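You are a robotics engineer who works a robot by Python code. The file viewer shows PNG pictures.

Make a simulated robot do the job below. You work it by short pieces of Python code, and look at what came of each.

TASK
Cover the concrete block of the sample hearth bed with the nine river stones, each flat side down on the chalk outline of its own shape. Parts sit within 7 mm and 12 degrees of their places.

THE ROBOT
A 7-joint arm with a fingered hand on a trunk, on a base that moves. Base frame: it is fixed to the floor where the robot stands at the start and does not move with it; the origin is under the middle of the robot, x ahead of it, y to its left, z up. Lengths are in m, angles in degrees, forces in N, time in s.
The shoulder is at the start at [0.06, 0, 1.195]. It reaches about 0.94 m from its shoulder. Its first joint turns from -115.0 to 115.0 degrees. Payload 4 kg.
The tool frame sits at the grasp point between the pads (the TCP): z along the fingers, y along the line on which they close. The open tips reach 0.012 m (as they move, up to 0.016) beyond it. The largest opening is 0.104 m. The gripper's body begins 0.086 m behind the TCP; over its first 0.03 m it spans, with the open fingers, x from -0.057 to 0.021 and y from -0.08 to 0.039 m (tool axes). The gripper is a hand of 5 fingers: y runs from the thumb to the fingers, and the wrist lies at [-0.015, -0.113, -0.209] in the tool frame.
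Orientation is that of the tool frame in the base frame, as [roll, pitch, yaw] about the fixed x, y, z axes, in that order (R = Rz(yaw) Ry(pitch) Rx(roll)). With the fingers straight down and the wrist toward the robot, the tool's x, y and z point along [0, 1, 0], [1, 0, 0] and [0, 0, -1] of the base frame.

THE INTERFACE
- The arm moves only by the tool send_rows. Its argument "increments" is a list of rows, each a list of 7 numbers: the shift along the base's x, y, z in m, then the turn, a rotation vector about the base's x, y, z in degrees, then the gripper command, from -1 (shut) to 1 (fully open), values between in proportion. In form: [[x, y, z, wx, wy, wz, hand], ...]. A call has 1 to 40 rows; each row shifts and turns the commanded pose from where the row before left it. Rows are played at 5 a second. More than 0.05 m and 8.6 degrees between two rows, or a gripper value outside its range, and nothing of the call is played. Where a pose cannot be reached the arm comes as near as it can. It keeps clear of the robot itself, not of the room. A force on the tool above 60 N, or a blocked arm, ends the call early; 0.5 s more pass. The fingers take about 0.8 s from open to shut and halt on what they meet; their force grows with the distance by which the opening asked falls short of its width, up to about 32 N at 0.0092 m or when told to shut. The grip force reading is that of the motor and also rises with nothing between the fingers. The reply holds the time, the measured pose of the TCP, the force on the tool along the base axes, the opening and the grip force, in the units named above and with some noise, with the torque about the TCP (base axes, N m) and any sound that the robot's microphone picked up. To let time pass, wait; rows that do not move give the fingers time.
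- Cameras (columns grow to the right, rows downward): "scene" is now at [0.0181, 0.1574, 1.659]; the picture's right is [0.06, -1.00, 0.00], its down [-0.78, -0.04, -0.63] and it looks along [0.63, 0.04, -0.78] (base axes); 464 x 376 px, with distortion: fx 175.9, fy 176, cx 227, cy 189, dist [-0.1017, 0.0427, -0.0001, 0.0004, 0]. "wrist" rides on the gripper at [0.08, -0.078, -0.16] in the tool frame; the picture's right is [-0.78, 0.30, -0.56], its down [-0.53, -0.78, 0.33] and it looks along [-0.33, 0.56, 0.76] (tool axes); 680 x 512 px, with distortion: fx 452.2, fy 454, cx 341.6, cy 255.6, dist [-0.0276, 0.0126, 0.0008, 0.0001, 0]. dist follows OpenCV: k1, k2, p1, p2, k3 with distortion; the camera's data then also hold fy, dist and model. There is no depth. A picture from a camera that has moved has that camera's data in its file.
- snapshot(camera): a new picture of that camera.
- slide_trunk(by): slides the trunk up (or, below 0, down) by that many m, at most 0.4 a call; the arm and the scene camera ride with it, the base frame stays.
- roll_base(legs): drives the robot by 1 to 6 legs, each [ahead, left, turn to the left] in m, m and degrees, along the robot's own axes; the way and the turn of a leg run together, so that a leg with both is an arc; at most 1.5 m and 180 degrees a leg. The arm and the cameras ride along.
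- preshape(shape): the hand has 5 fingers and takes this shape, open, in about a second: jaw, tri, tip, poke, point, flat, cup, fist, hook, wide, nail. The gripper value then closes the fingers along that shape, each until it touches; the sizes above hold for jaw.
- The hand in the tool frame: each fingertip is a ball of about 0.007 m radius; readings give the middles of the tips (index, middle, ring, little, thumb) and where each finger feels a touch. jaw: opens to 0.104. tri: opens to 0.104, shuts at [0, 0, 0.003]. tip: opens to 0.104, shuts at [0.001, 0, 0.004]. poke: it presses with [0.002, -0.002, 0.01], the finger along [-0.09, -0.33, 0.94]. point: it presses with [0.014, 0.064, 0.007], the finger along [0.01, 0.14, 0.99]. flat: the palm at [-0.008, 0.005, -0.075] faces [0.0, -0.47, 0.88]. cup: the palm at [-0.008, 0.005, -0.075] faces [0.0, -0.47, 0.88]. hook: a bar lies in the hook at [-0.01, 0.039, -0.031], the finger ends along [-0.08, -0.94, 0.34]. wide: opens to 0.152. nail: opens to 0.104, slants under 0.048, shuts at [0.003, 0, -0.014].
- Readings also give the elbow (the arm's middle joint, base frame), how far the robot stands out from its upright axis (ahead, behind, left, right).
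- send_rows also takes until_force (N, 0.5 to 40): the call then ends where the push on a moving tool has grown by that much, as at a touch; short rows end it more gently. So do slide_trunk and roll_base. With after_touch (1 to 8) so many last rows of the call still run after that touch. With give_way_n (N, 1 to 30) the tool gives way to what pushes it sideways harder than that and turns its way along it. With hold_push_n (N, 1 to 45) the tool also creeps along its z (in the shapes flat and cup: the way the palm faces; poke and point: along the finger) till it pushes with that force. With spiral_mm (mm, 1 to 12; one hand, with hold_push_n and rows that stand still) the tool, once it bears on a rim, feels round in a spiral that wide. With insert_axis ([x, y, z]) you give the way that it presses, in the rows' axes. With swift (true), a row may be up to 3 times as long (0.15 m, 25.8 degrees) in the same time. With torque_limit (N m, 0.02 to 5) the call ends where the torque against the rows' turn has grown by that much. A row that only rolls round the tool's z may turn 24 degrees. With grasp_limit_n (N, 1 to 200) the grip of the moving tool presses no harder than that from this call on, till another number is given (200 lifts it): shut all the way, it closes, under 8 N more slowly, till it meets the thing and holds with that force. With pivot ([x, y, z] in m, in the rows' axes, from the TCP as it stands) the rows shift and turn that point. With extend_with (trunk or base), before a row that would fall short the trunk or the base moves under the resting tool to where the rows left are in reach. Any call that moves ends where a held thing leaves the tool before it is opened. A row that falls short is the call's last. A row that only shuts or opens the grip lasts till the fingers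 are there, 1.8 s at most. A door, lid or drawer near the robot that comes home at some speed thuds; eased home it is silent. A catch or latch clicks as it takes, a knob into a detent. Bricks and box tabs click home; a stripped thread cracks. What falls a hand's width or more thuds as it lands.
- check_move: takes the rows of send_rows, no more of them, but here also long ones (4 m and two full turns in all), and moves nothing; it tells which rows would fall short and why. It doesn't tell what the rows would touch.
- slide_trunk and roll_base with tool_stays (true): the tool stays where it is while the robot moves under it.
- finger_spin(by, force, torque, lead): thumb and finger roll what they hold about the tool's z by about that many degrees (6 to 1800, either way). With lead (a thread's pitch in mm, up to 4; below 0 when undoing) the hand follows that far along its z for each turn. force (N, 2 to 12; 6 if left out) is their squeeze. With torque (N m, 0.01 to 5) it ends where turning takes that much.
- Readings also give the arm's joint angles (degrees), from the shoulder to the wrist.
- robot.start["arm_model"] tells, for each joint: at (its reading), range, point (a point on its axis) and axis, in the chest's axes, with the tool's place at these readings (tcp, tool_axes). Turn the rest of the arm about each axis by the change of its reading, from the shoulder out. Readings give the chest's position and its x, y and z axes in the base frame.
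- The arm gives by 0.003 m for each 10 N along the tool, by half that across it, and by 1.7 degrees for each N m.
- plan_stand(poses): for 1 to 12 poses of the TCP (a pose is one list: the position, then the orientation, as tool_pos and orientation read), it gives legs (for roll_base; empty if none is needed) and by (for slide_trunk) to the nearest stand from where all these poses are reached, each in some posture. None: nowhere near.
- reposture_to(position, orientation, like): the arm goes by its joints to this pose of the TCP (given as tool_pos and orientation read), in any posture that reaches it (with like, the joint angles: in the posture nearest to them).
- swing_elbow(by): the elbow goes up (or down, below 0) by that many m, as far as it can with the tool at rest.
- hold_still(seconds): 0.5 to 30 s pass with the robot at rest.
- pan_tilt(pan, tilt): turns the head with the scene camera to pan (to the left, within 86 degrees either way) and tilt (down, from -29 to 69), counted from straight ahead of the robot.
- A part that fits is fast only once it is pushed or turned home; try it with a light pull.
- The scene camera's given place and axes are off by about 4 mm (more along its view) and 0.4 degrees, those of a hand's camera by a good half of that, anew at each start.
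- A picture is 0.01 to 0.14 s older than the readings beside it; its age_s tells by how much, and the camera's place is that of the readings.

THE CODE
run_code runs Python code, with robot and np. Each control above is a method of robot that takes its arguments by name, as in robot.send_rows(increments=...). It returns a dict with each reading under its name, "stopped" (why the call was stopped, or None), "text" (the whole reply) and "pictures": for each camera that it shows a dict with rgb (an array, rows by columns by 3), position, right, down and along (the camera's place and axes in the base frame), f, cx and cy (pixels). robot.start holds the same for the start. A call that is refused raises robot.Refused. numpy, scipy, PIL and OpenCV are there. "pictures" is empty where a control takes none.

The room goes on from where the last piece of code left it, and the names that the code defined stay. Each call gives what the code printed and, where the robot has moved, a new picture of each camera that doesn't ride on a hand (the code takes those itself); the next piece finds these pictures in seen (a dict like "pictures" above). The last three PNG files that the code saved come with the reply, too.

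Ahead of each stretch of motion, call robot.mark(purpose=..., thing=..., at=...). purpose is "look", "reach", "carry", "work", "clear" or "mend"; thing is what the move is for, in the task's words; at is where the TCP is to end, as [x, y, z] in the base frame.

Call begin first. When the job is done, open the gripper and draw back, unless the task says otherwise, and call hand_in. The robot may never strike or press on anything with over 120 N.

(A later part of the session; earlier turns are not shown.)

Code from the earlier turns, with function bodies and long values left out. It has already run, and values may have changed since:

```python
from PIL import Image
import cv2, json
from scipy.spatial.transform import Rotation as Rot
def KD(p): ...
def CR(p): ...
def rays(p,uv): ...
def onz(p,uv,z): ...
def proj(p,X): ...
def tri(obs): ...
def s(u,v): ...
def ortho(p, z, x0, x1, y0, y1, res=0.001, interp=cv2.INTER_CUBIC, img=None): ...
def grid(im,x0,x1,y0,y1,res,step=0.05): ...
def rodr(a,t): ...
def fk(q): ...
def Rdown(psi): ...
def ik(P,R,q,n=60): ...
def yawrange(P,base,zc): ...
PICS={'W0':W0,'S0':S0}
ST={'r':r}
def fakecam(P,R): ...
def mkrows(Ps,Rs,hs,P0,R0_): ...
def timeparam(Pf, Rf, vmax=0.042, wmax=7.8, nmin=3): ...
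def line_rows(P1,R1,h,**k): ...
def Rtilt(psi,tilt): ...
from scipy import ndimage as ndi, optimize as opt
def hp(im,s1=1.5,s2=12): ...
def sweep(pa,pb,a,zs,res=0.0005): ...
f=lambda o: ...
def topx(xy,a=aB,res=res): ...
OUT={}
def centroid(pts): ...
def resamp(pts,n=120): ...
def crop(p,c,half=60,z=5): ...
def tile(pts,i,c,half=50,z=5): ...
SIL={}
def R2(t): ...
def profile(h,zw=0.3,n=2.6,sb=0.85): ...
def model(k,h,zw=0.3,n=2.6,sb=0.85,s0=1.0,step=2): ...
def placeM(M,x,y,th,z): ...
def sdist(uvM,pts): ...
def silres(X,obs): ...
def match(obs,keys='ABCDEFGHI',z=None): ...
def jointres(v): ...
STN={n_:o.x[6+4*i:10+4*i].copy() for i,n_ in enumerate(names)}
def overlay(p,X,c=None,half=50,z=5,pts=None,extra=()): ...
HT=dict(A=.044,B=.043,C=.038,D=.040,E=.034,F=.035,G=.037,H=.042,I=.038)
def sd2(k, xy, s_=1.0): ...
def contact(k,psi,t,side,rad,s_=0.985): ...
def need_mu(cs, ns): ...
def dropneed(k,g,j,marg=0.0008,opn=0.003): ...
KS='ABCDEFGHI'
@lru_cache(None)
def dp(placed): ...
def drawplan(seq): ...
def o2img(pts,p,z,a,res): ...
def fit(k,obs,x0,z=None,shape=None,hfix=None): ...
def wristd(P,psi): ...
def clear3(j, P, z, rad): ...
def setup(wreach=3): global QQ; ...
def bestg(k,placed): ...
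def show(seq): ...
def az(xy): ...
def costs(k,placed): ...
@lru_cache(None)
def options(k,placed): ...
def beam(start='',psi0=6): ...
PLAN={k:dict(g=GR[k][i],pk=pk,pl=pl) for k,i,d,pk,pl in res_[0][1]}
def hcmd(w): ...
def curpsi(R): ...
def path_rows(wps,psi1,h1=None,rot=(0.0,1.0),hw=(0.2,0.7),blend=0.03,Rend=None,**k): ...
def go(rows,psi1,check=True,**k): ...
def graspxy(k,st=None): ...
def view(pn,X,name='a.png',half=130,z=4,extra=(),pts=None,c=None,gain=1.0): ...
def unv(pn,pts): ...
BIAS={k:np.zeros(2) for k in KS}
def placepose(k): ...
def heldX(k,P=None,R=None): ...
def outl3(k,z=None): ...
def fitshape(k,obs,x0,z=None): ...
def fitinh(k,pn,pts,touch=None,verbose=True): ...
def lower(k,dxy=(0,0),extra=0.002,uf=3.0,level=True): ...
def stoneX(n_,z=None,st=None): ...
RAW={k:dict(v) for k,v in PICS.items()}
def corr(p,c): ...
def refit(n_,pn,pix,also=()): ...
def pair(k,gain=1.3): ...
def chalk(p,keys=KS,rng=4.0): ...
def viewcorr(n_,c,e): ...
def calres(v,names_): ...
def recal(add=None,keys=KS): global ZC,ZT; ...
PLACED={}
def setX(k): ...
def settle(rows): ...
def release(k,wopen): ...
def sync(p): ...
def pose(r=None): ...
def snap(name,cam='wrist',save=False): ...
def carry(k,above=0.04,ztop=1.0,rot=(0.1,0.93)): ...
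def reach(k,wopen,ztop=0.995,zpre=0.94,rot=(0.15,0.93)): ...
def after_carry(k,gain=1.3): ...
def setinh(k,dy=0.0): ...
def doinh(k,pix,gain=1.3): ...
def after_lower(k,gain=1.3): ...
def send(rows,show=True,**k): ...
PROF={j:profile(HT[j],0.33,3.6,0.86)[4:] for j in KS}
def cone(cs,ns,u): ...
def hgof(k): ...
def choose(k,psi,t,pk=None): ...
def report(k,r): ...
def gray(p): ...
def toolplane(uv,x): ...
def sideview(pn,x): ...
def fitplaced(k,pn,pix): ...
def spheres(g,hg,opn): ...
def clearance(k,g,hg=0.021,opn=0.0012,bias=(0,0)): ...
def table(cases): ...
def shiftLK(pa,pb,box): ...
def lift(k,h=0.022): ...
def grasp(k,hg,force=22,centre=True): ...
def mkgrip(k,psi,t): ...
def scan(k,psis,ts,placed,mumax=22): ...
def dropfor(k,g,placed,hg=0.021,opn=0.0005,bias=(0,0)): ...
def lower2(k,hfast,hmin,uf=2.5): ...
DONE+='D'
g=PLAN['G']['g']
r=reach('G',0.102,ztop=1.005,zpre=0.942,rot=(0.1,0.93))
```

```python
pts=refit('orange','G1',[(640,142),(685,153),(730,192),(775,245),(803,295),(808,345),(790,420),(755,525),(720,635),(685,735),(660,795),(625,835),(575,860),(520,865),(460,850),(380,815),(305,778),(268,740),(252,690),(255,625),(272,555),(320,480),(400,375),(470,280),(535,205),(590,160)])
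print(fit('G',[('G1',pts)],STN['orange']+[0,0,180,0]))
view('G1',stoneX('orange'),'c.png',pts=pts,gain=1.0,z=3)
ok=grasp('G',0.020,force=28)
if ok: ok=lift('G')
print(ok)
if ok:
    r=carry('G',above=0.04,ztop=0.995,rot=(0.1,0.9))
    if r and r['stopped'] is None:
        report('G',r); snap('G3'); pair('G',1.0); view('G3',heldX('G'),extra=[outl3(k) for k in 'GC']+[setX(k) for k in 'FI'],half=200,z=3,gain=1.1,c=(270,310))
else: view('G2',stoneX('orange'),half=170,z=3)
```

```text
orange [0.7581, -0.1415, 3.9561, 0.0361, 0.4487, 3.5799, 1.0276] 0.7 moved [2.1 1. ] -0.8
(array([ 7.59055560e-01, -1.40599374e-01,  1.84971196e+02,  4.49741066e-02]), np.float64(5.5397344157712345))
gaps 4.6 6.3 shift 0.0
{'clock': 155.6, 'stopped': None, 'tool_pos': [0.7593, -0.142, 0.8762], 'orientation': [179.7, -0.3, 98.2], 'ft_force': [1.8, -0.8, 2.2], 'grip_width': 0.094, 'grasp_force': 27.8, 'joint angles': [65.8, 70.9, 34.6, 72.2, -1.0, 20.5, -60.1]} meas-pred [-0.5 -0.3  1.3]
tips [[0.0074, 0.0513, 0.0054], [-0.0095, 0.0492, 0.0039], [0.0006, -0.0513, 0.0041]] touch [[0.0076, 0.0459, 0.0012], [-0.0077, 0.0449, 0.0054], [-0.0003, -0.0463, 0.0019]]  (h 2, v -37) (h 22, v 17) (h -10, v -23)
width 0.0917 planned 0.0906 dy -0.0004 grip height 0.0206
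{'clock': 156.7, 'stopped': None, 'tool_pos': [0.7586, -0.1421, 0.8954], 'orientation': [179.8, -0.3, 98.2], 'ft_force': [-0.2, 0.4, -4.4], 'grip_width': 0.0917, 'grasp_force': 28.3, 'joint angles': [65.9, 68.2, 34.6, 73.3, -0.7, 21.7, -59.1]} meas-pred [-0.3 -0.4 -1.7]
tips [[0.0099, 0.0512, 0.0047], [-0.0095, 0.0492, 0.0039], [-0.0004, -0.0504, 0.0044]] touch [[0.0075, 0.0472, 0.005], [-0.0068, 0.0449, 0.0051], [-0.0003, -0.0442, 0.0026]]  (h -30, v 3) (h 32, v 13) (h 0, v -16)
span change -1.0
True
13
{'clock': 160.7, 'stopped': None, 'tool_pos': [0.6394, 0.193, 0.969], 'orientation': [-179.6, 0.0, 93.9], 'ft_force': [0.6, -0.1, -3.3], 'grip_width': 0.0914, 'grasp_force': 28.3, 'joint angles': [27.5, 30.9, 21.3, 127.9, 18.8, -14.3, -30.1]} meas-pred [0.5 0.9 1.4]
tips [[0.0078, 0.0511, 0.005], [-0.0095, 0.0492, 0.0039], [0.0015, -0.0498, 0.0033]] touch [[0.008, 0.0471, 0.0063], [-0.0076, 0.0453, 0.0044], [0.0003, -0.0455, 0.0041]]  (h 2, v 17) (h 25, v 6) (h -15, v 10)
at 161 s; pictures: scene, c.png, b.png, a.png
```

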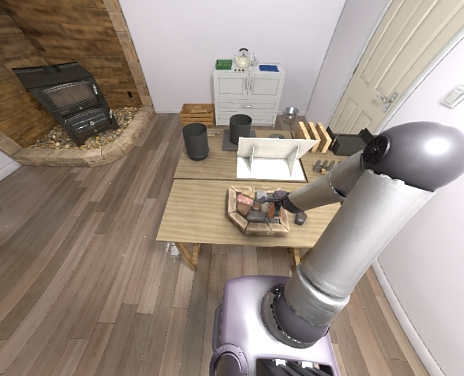

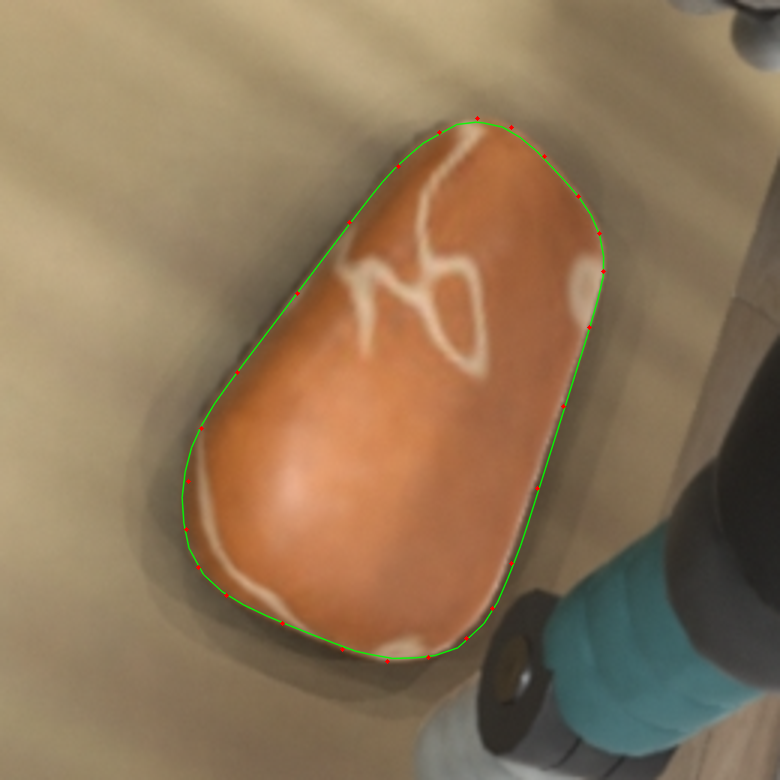

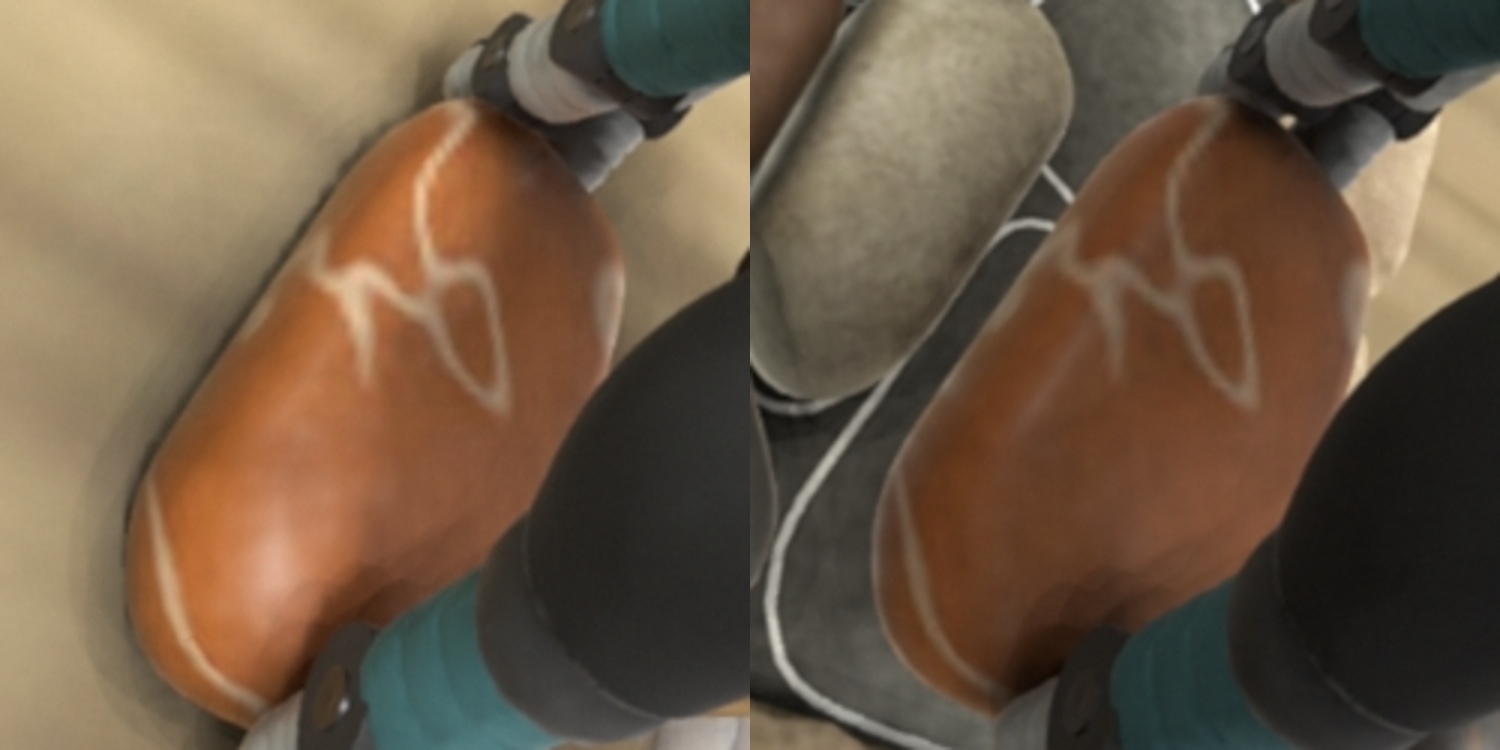

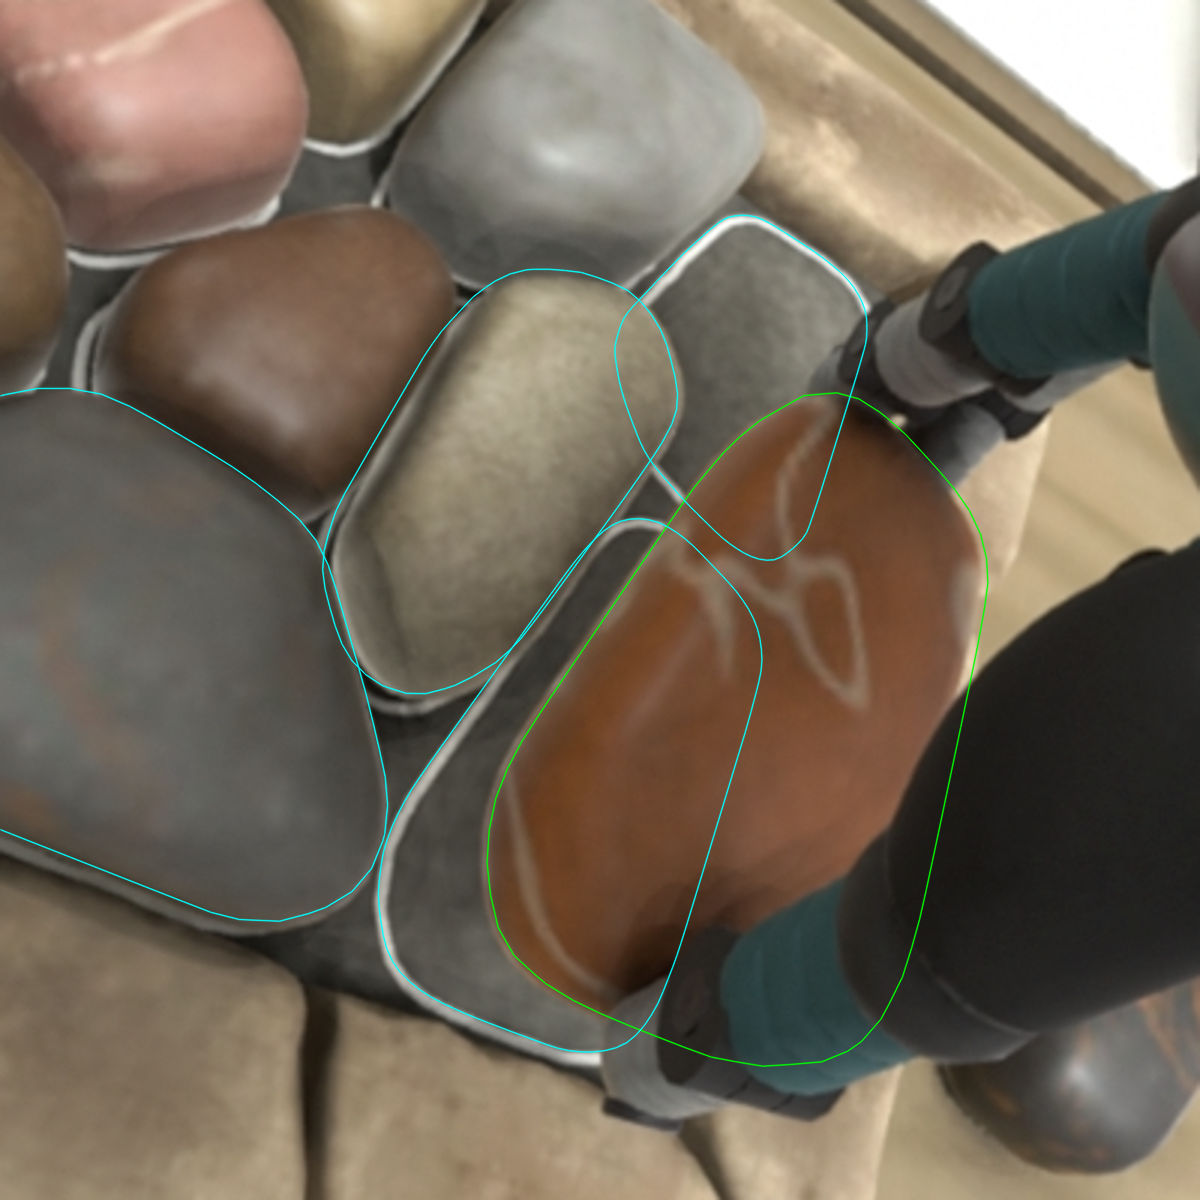

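```python
recal('G3','CG')
pts=unv('G3',[(825,395),(785,408),(745,432),(705,472),(660,535),(600,625),(540,710),(505,765),(486,825),(484,885),(500,940),(540,985),(600,1017),(870,405),(950,487),(975,530),(983,580),(975,650),(962,690)])
v=fitinh('G','G3',pts,ST['r']['touch']); STN['orange'][3]=v[6]
BIAS['G']=np.array([-0.0007,0.0001])
P,R,psi=placepose('G'); print(P,Rot.from_matrix(R).as_euler('xyz',degrees=True).round(1),round(psi,1),'now',pose()[0])
view('G3',heldX('G'),'c.png',extra=[outl3(k) for k in 'GC']+[setX(k) for k in 'FIEBD'],half=200,z=3,gain=1.1,c=(270,310),pts=pts)
if np.linalg.norm((P-pose()[0])[:2])<0.005 and np.abs(v[3:6]).max()<4:
    r=lower('G',level=True,extra=0.002,uf=4.5); print('base over concrete',round((pose()[0][2]-P[2])*1000,1)); report('G',r); snap('G4')
    view('G4',setX('G'),extra=[outl3(k) for k in 'GC']+[setX(k) for k in 'FI'],half=200,z=3,gain=1.1,c=(270,310))
```

```text
cal G3 37 0.13 [-0.68  0.66  0.98] [-0.24  0.01  0.01] 0.9032 view err [ 0.4   0.76 -0.02] [ 0.03 -0.02  0.02] map shift [-0.03 -0.03]
in hand change mm [1.1 0.  0.1] deg [-0.2 -0.1  0.1] h 0.0357 rms 0.58 touch [-1.3 -0.1 -1.3]
[0.63831104 0.1913339  0.92726327] [179.9  -0.2  94.2] 4.2 now [0.63930769 0.19287652 0.96805409]
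target [0.6383 0.1913 0.9273] 4.2 10
{'clock': 163.8, 'stopped': "stopped in row 10: the force on the tool changed by as much as was asked; the commanded pose now lies on the row's line, as far along as the tool got", 'tool_pos': [0.6372, 0.1906, 0.9276], 'orientation': [-180.0, 0.0, 94.0], 'ft_force': [-0.7, -0.1, -3.6], 'grip_width': 0.0914, 'grasp_force': 28.5, 'joint angles': [30.6, 40.0, 23.9, 127.5, 16.6, -22.6, -32.2]} meas-pred [-1.2 -0.2  2.4]
base over concrete 0.4
tips [[0.0078, 0.0511, 0.005], [-0.0092, 0.0477, 0.0043], [0.0, -0.0501, 0.0048]] touch [[0.0082, 0.0472, 0.0058], [-0.0074, 0.0448, 0.0053], [0.0001, -0.046, 0.0035]]  (h 5, v 11) (h 31, v 16) (h 1, v -17)
at 164 s; pictures: scene, c.png, a.png
```

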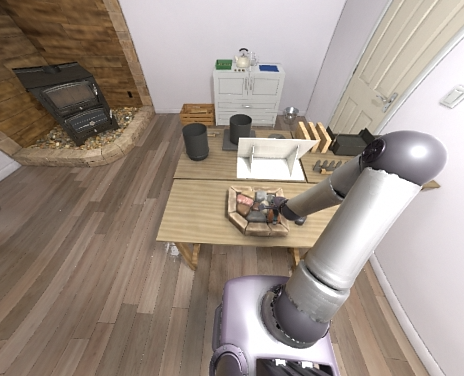

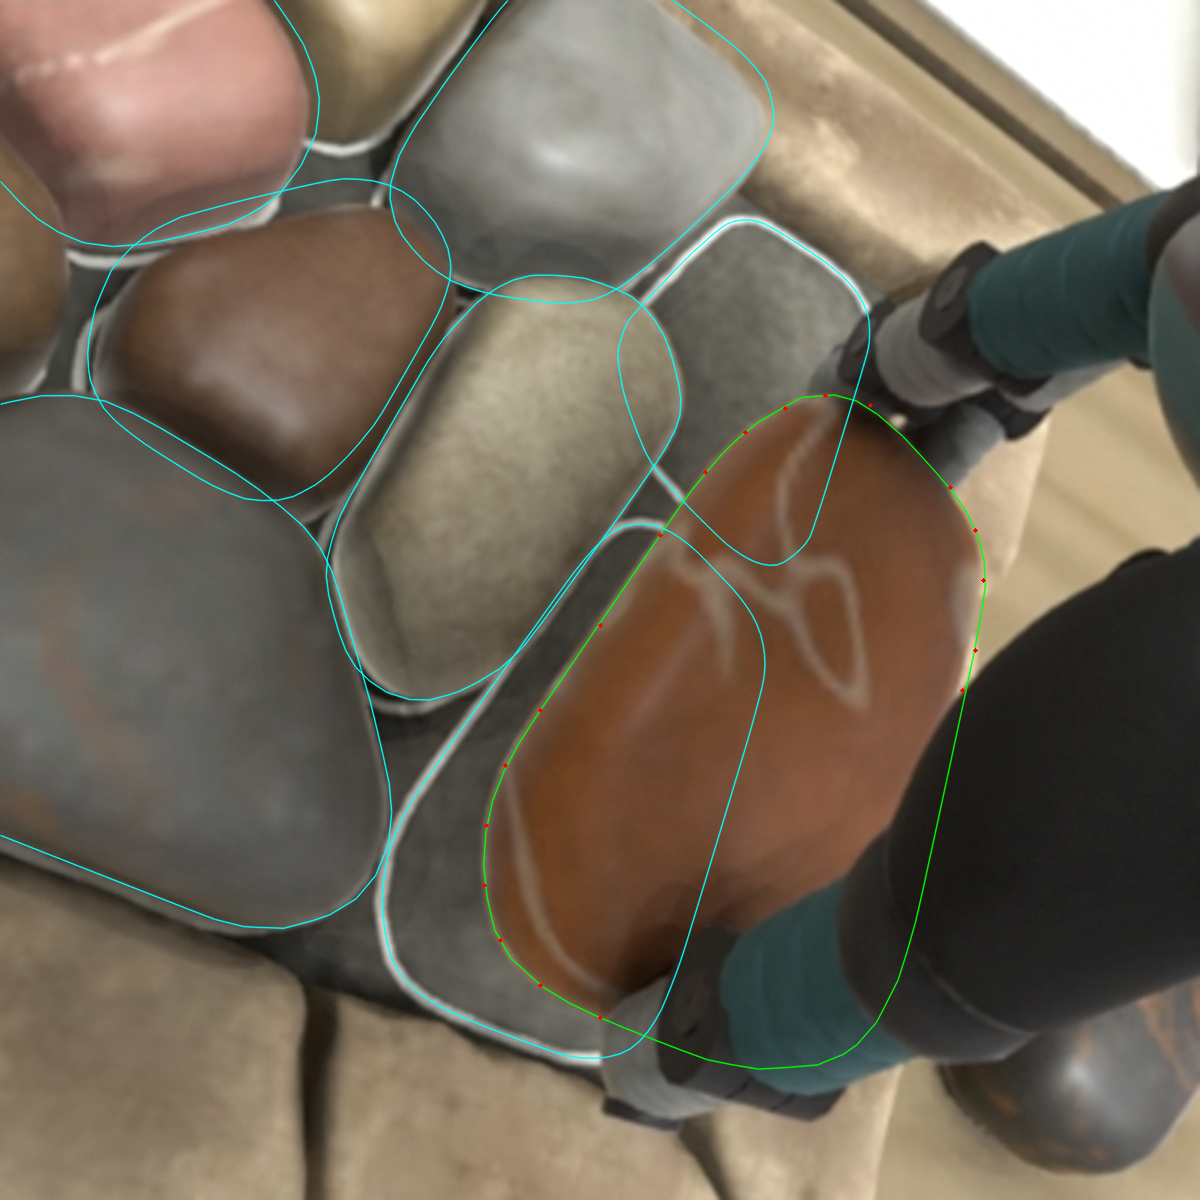

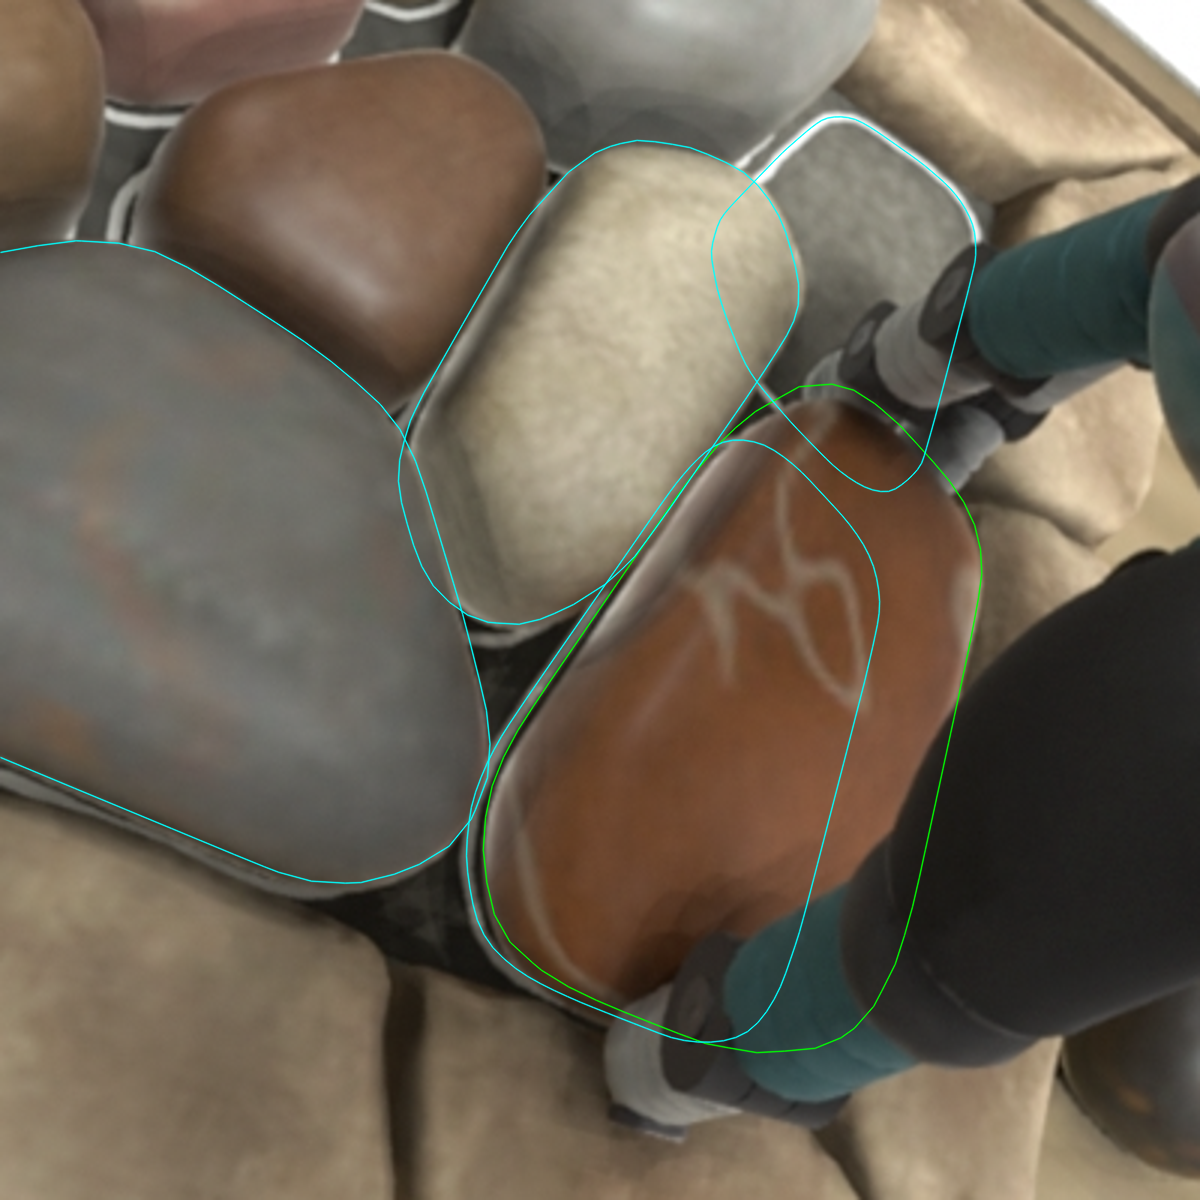

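```python
r=release('G',0.100); DONE+='G'
view('G5',setX('G'),extra=[outl3(k) for k in 'GC']+[setX(k) for k in 'FIE'],half=200,z=3,gain=1.1,c=(270,310))
```

```text
{'clock': 168.9, 'stopped': None, 'tool_pos': [0.6364, 0.1921, 0.9267], 'orientation': [179.9, 0.0, 94.0], 'ft_force': [0.2, 0.1, 0.2], 'grip_width': 0.095, 'grasp_force': 0.1, 'joint angles': [30.6, 40.1, 24.0, 127.6, 16.5, -22.9, -32.1]} meas-pred [-1.   0.6 -0.6]
[[0.0081, 0.0539, 0.0043], [-0.0089, 0.0538, 0.0036], [-0.0013, -0.0549, 0.0029]] None
at 169 s; pictures: scene, a.png
```

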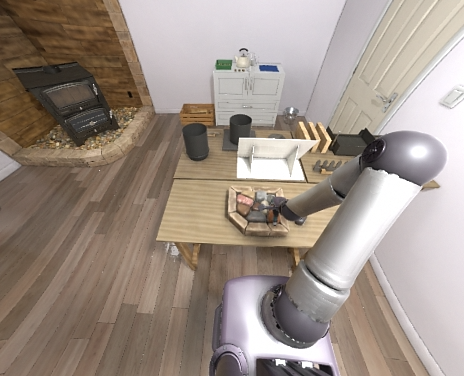

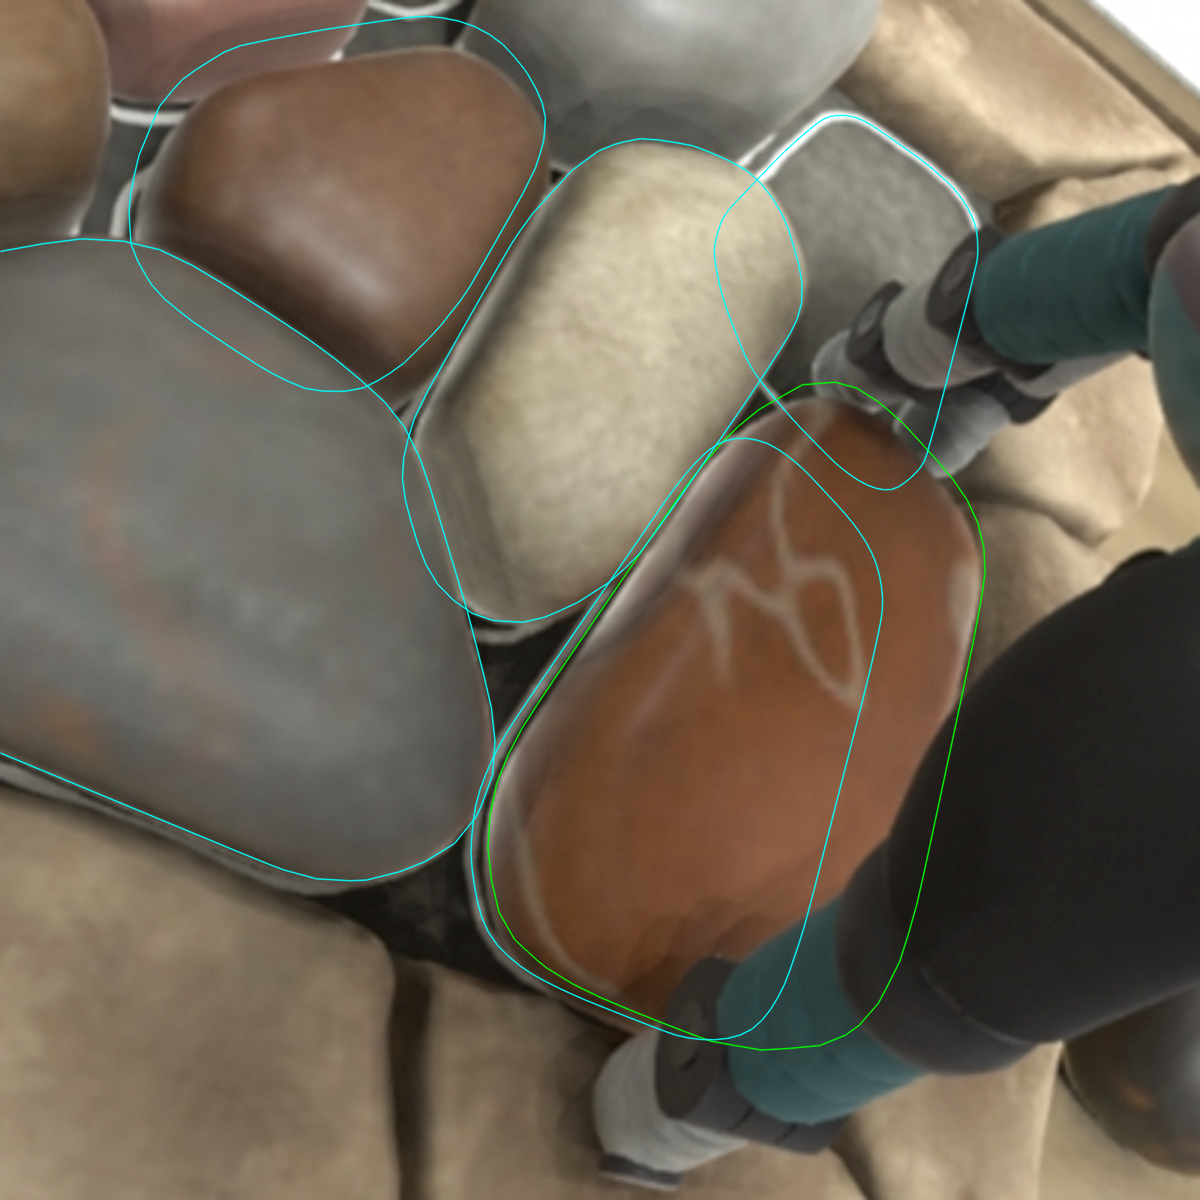

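```python
PLACED['G']=np.r_[OUT['G']['c']+[-0.0013,-0.0003],0,0.036]; HT['G']=0.036; PROF['G']=profile(0.036,0.36,3.6,0.86)[4:]
for psi in range(22,38,2):
    for t in (-0.005,-0.004,-0.003,-0.002):
        g=mkgrip('C',psi,t)
        if g['mu']<14:
            cl=clearance('C',g,0.021,0.0005); print(psi,round(t*1000),'mu',g['mu'],g['dev'].round(),'w',round(g['w']*1000),'l1-l2',round((g['l'][1]-g['l'][2])*1000,1),'clear G %.1f B %.1f'%(cl[KS.index('G')]*1000,cl[KS.index('B')]*1000),'drop',round(dropfor('C',g,'BFG')*1000,1))
```

```text
22 -5 mu 2.2 [ 2. 12. 15.] w 77 l1-l2 2.2 clear G -3.2 B 9.4 drop 10.1
22 -4 mu 2.0 [ 2. 14. 14.] w 77 l1-l2 1.7 clear G -3.9 B 8.3 drop 11.2
22 -3 mu 4.1 [ 4. 18. 14.] w 77 l1-l2 1.2 clear G -4.5 B 7.3 drop 12.2
22 -2 mu 7.3 [ 7. 20. 13.] w 77 l1-l2 0.6 clear G -5.1 B 6.2 drop 12.8
24 -5 mu 5.6 [ 5. 14. 16.] w 77 l1-l2 2.1 clear G -1.9 B 7.8 drop 8.0
24 -4 mu 2.5 [ 2. 17. 15.] w 77 l1-l2 1.5 clear G -2.7 B 6.7 drop 9.6
24 -3 mu 2.0 [ 1. 20. 15.] w 77 l1-l2 0.9 clear G -3.4 B 5.7 drop 10.6
24 -2 mu 4.4 [ 4. 23. 14.] w 77 l1-l2 0.2 clear G -4.1 B 4.6 drop 11.7
26 -5 mu 8.9 [ 8. 17. 17.] w 77 l1-l2 1.8 clear G -0.4 B 6.2 drop 3.2
26 -4 mu 5.7 [ 5. 19. 17.] w 77 l1-l2 1.2 clear G -1.3 B 5.1 drop 6.4
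26 -3 mu 3.7 [ 2. 22. 16.] w 77 l1-l2 0.5 clear G -2.1 B 4.1 drop 8.5
26 -2 mu 4.1 [ 1. 25. 15.] w 77 l1-l2 -0.2 clear G -2.9 B 3.0 drop 9.6
28 -5 mu 12.3 [11. 19. 18.] w 77 l1-l2 1.5 clear G 1.2 B 4.5 drop 0.0
28 -4 mu 10.1 [ 9. 21. 18.] w 77 l1-l2 0.8 clear G 0.2 B 3.5 drop 0.0
28 -3 mu 5.9 [ 5. 24. 17.] w 77 l1-l2 0.1 clear G -0.7 B 2.4 drop 4.2
28 -2 mu 5.1 [ 2. 27. 16.] w 77 l1-l2 -0.7 clear G -1.5 B 1.4 drop 6.9
30 -4 mu 13.4 [12. 23. 19.] w 76 l1-l2 0.3 clear G 1.8 B 1.9 drop 0.0
30 -3 mu 10.3 [ 9. 26. 18.] w 76 l1-l2 -0.5 clear G 0.9 B 0.8 drop 0.0
30 -2 mu 7.6 [ 6. 30. 17.] w 77 l1-l2 -1.3 clear G -0.0 B -0.2 drop 5.8
32 -2 mu 10.3 [ 9. 33. 18.] w 76 l1-l2 -2.1 clear G 1.6 B -1.7 drop 13.3
at 169 s; pictures: none, as the robot has not moved
```

```python
PLAN['C'].update(g=mkgrip('C',28,-0.003),pl=28,pk=-173)
r=reach('C',0.098,ztop=0.995,zpre=0.945,rot=(0.17,0.9))
if r: print(r['fingertips']); p=snap('C1'); view('C1',stoneX('black'),gain=1.2)
```

```text
26 [0.67198411 0.04565355] -172.76300195490816
{'clock': 176.2, 'stopped': None, 'tool_pos': [0.6735, 0.0447, 0.9445], 'orientation': [179.9, -0.4, -82.3], 'ft_force': [0.7, -0.2, -0.2], 'grip_width': 0.0964, 'grasp_force': 0.1, 'joint angles': [29.0, 61.0, 21.4, 70.3, 153.0, -89.8, -3.7]} meas-pred [ 1.1 -0.1 -0.3]
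[[0.0094, 0.0568, 0.0033], [-0.0091, 0.0567, 0.0036], [-0.0246, -0.0072, -0.0563], [-0.0368, -0.0076, -0.0616], [-0.0005, -0.0575, 0.0018]]
at 176 s; pictures: scene, a.png
```

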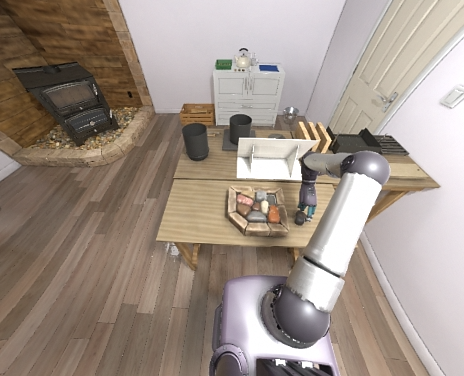

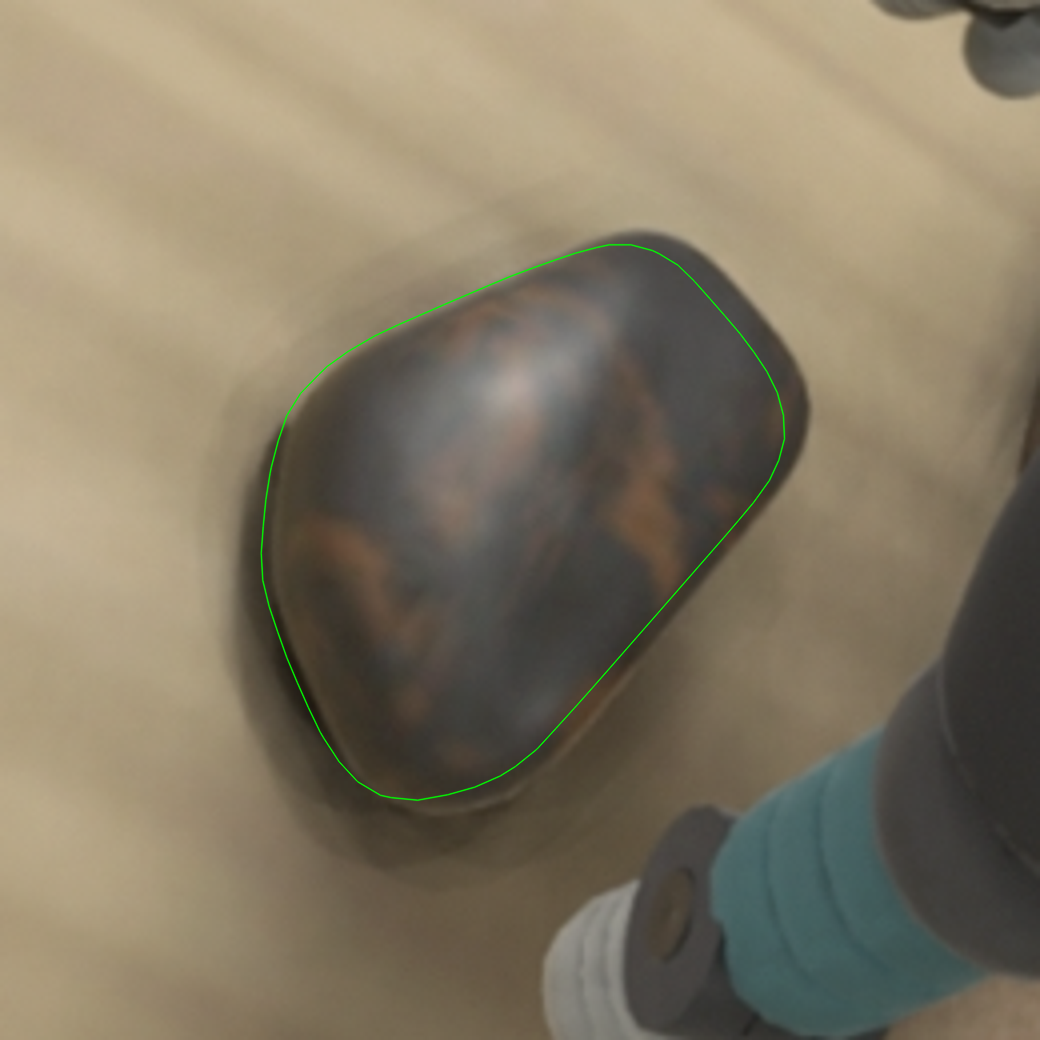

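```python
pts=refit('black','C1',[(640,230),(685,242),(730,280),(775,332),(802,375),(809,415),(796,465),(755,520),(690,598),(620,682),(565,750),(520,793),(470,810),(415,810),(370,788),(335,740),(300,660),(275,585),(272,510),(285,435),(315,385),(365,348),(450,305),(540,267),(595,241)])
v,e=fitshape('C',[SIL['black'][-1],SIL['black'][1]],STN['black']); print(v.round(4),e)
view('C1',stoneX('black'),'c.png',pts=pts,gain=1.2,z=3)
xy,psi,loc=graspxy('C'); P0,_=pose(); Pp=np.r_[OUT['C']['c']+loc,0.93]
rows=[[*(xy-P0[:2]),0.876-P0[2],0,0,0,1],[0,0,0.11,0,0,0,1]]+[[*((Pp[:2]-xy)/8),0,0,0,(28-psi)/8,1]]*8+[[0,0,0.93-0.986,0,0,0,1]]
print(robot.check_move(increments=[[float(x) for x in r_] for r_ in rows])['text'])
```

```text
black [0.6691, 0.0434, 161.5779, 0.0434, 0.3129, 3.7399, 1.02] 0.87 moved [-0.4  1.1] 2.3
[6.69200e-01 4.34000e-02 1.61241e+02 4.50000e-02 3.13100e-01 3.38820e+00
 1.01320e+00] 1.1461847207361326
every row is in reach
fingertips at the last pose, as now bent (base frame): [[0.775, 0.231, 0.927], [0.783, 0.214, 0.926], [0.733, 0.172, 0.986], [0.737, 0.16, 0.991], [0.676, 0.172, 0.928]]
at 176 s; pictures: scene, c.png
```

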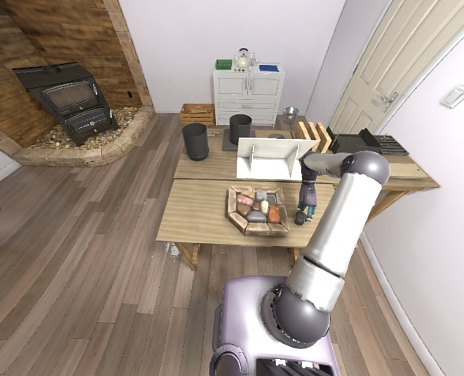

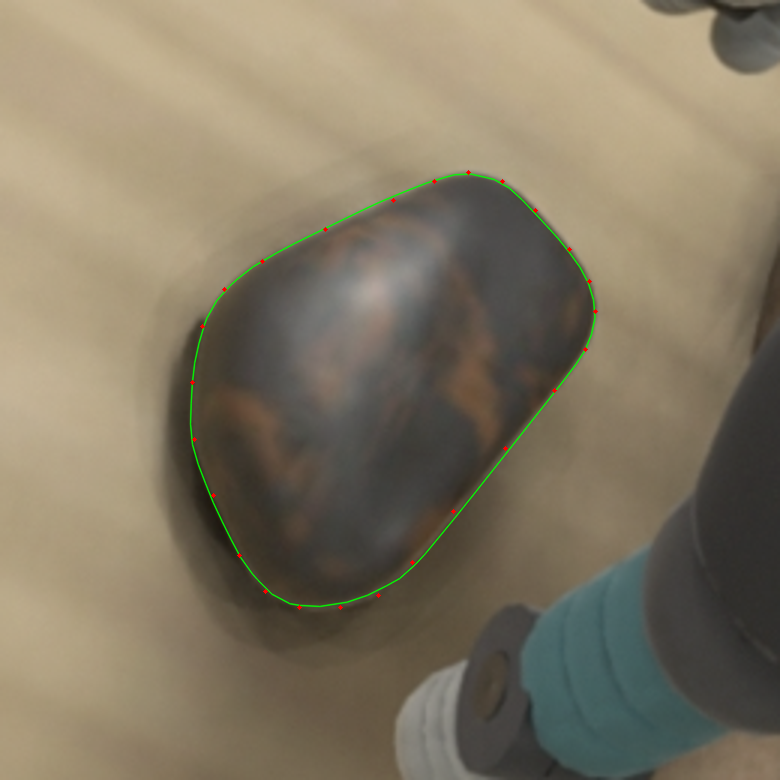

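```python
PLAN['C']['g']=mkgrip('C',28,-0.0028); STN['black'][2]=161.2
ok=grasp('C',0.0205,force=26)
if ok: ok=lift('C')
print(ok)
Image.fromarray(np.hstack([(255*(crop(PICS[n_],(315,335),140,3)/255.)**0.7).astype(np.uint8) for n_ in (['C2','CL'] if 'CL' in PICS else ['C2'])])).save('b.png')
if 'CL' in PICS: view('CL',heldX('C'),gain=1.4,half=140)
```

```text
gaps 10.6 11.4 shift 0.0
{'clock': 179.4, 'stopped': None, 'tool_pos': [0.6724, 0.0471, 0.8748], 'orientation': [-179.9, 0.0, -81.0], 'ft_force': [1.4, 0.9, 0.3], 'grip_width': 0.0724, 'grasp_force': 26.3, 'joint angles': [31.9, 70.0, 27.5, 68.7, 144.9, -86.0, -0.2]} meas-pred [0.4 0.3 0.1]
tips [[0.0091, 0.0445, 0.0055], [-0.0085, 0.0458, 0.0035], [-0.0006, -0.0423, 0.0031]] touch [[0.0065, 0.0409, 0.0053], [-0.0083, 0.0399, 0.0041], [0.0012, -0.0373, 0.0046]]  (h -35, v -2) (h 1, v 5) (h 19, v 15)
width 0.0777 planned 0.0768 dy 0.0015 grip height 0.0206
{'clock': 180.6, 'stopped': None, 'tool_pos': [0.6701, 0.0464, 0.897], 'orientation': [-179.9, 0.0, -81.0], 'ft_force': [-0.4, -0.3, -3.3], 'grip_width': 0.067, 'grasp_force': 25.4, 'joint angles': [32.4, 67.5, 28.1, 70.0, 145.4, -87.3, -0.3]} meas-pred [-1.5 -0.3 -0.4]
tips [[0.0093, 0.0446, 0.0036], [-0.0102, 0.0436, 0.0031], [0.001, -0.0409, 0.0031]] touch [[0.008, 0.0403, 0.005], [-0.0079, 0.0398, 0.0041], [0.0012, -0.0377, 0.0039]]  (h -16, v 17) (h 31, v 12) (h 3, v 14)
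span change -2.5
True
at 181 s; pictures: scene, b.png, a.png
```

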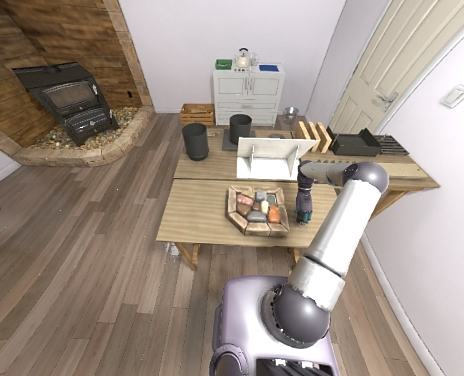

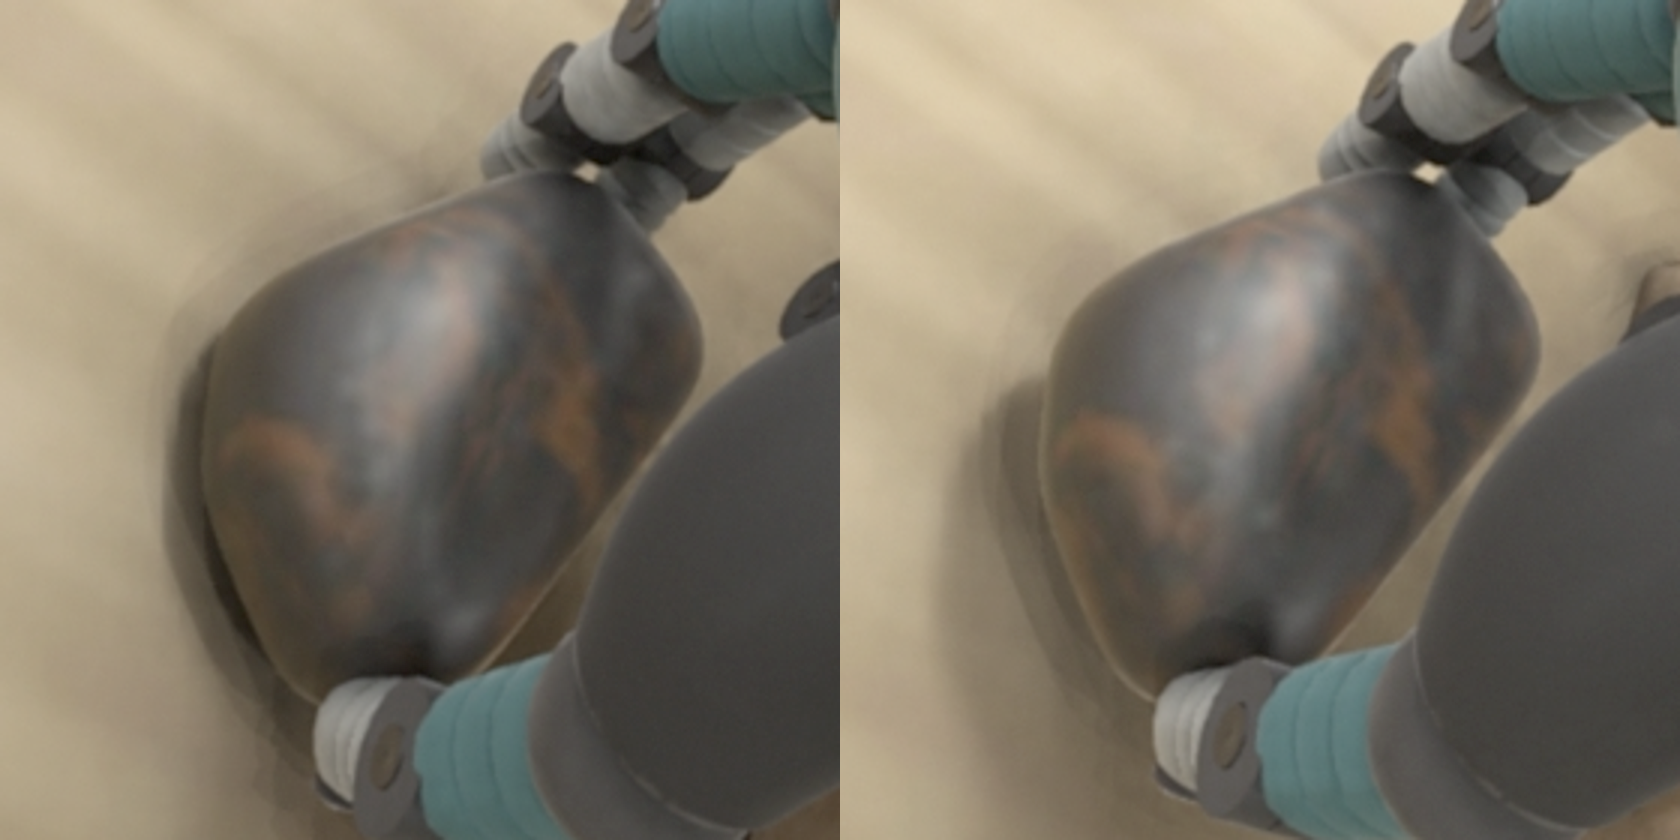

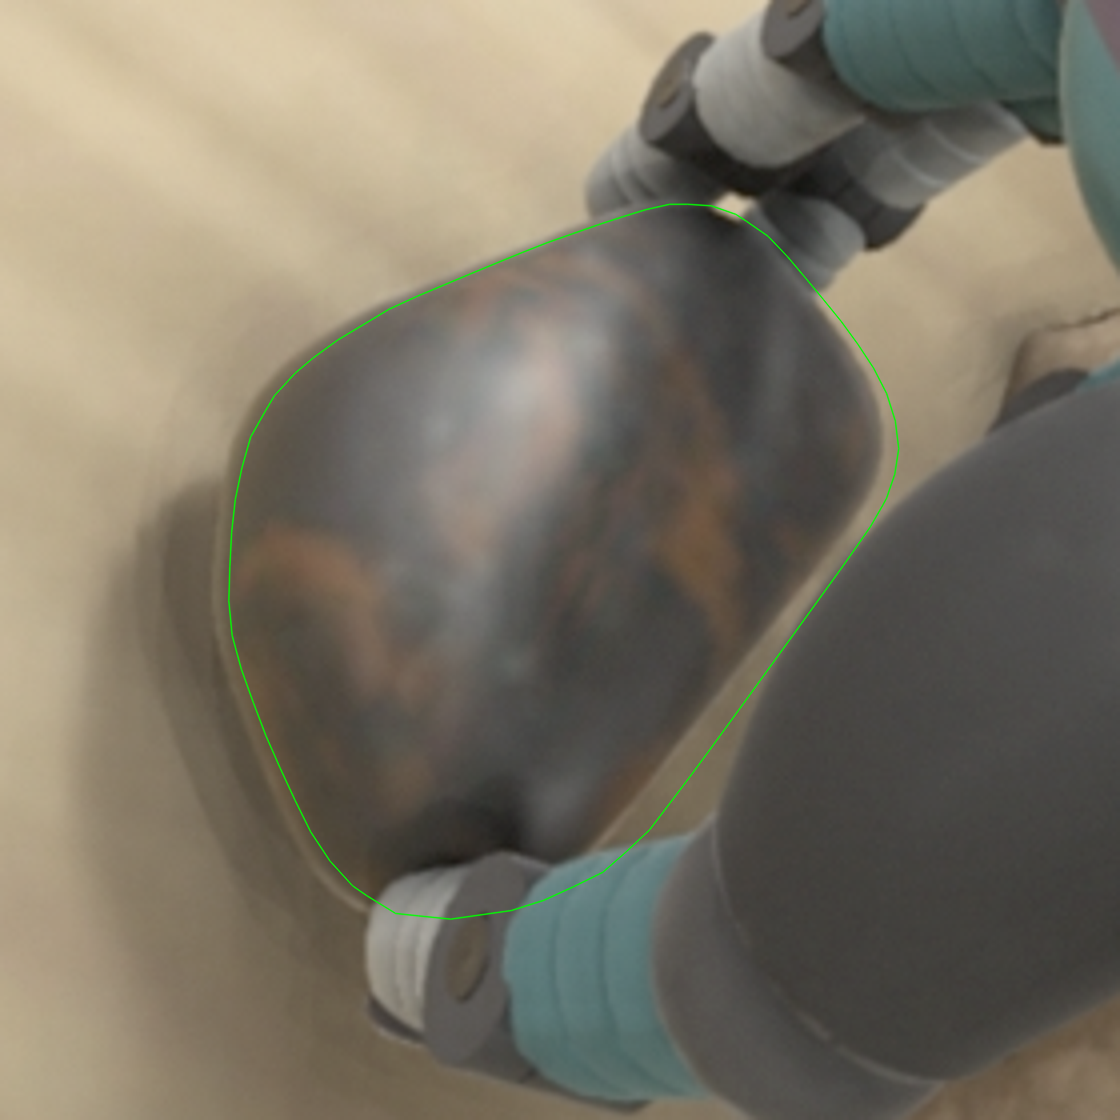

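```python
pts=unv('CL',[(680,200),(600,217),(500,258),(400,298),(320,340),(265,387),(232,445),(217,530),(214,610),(235,700),(275,795),(315,865),(360,908),(600,843),(680,735),(760,632),(830,545),(868,490),(882,435),(868,375),(825,305),(770,238),(725,210)])
v=fitinh('C','CL',pts,ST['r']['touch'])
def contactsnow(k):
    Rs,ts=PLAN[k]['inh']; ps=curpsi(Rs.T); f=np.array([[0,-0.04,0.003],[0.009,0.044,0.004],[-0.009,0.044,0.004]]); L=(f-ts)@Rs
    u=np.array([np.cos(np.radians(ps)),np.sin(np.radians(ps))]); t=L[0,:2]@[-u[1],u[0]]; g=mkgrip(k,ps,t); print('psi',round(ps,1),'t',round(t*1000,1),'mu',g['mu'],g['dev'],'l1-l2',round((g['l'][1]-g['l'][2])*1000,1)); return g
g=contactsnow('C')
pn=robot.snapshot(camera='wrist')['pictures']['wrist']
def ecc(pa,pb,box=(290,420,260,400)):
    y0,y1,x0,x1=box; A_=ndi.gaussian_filter(gray(pa),1)[y0:y1,x0:x1]; B_=ndi.gaussian_filter(gray(pb),1)[y0:y1,x0:x1]
    cc,Wm=cv2.findTransformECC(A_,B_,np.eye(2,3,dtype=np.float32),cv2.MOTION_EUCLIDEAN); c=np.array([(x1-x0)/2,(y1-y0)/2]); return round(cc,3),(Wm[:,:2]@c+Wm[:,2]-c).round(2),round(float(np.degrees(np.arctan2(Wm[1,0],Wm[0,0]))),2)
print(ecc(RAW['C2'],RAW['CL']),ecc(RAW['CL'],pn))
view('CL',heldX('C'),gain=1.4,half=140,pts=pts)
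```

```text
in hand change mm [ 2.1 -0.5  0.6] deg [-0.7 -3.2  1.1] h 0.043 rms 1.32 touch [-0.8 -0.6  0.1]
psi 29.0 t -4.8 mu 13.4 [12.03553907 20.03553907 18.96446093] l1-l2 1.1
(0.964, array([-0.39, -3.71]), 0.66) (1.0, array([-0.01,  0.  ]), 0.01)
at 181 s; pictures: a.png
```

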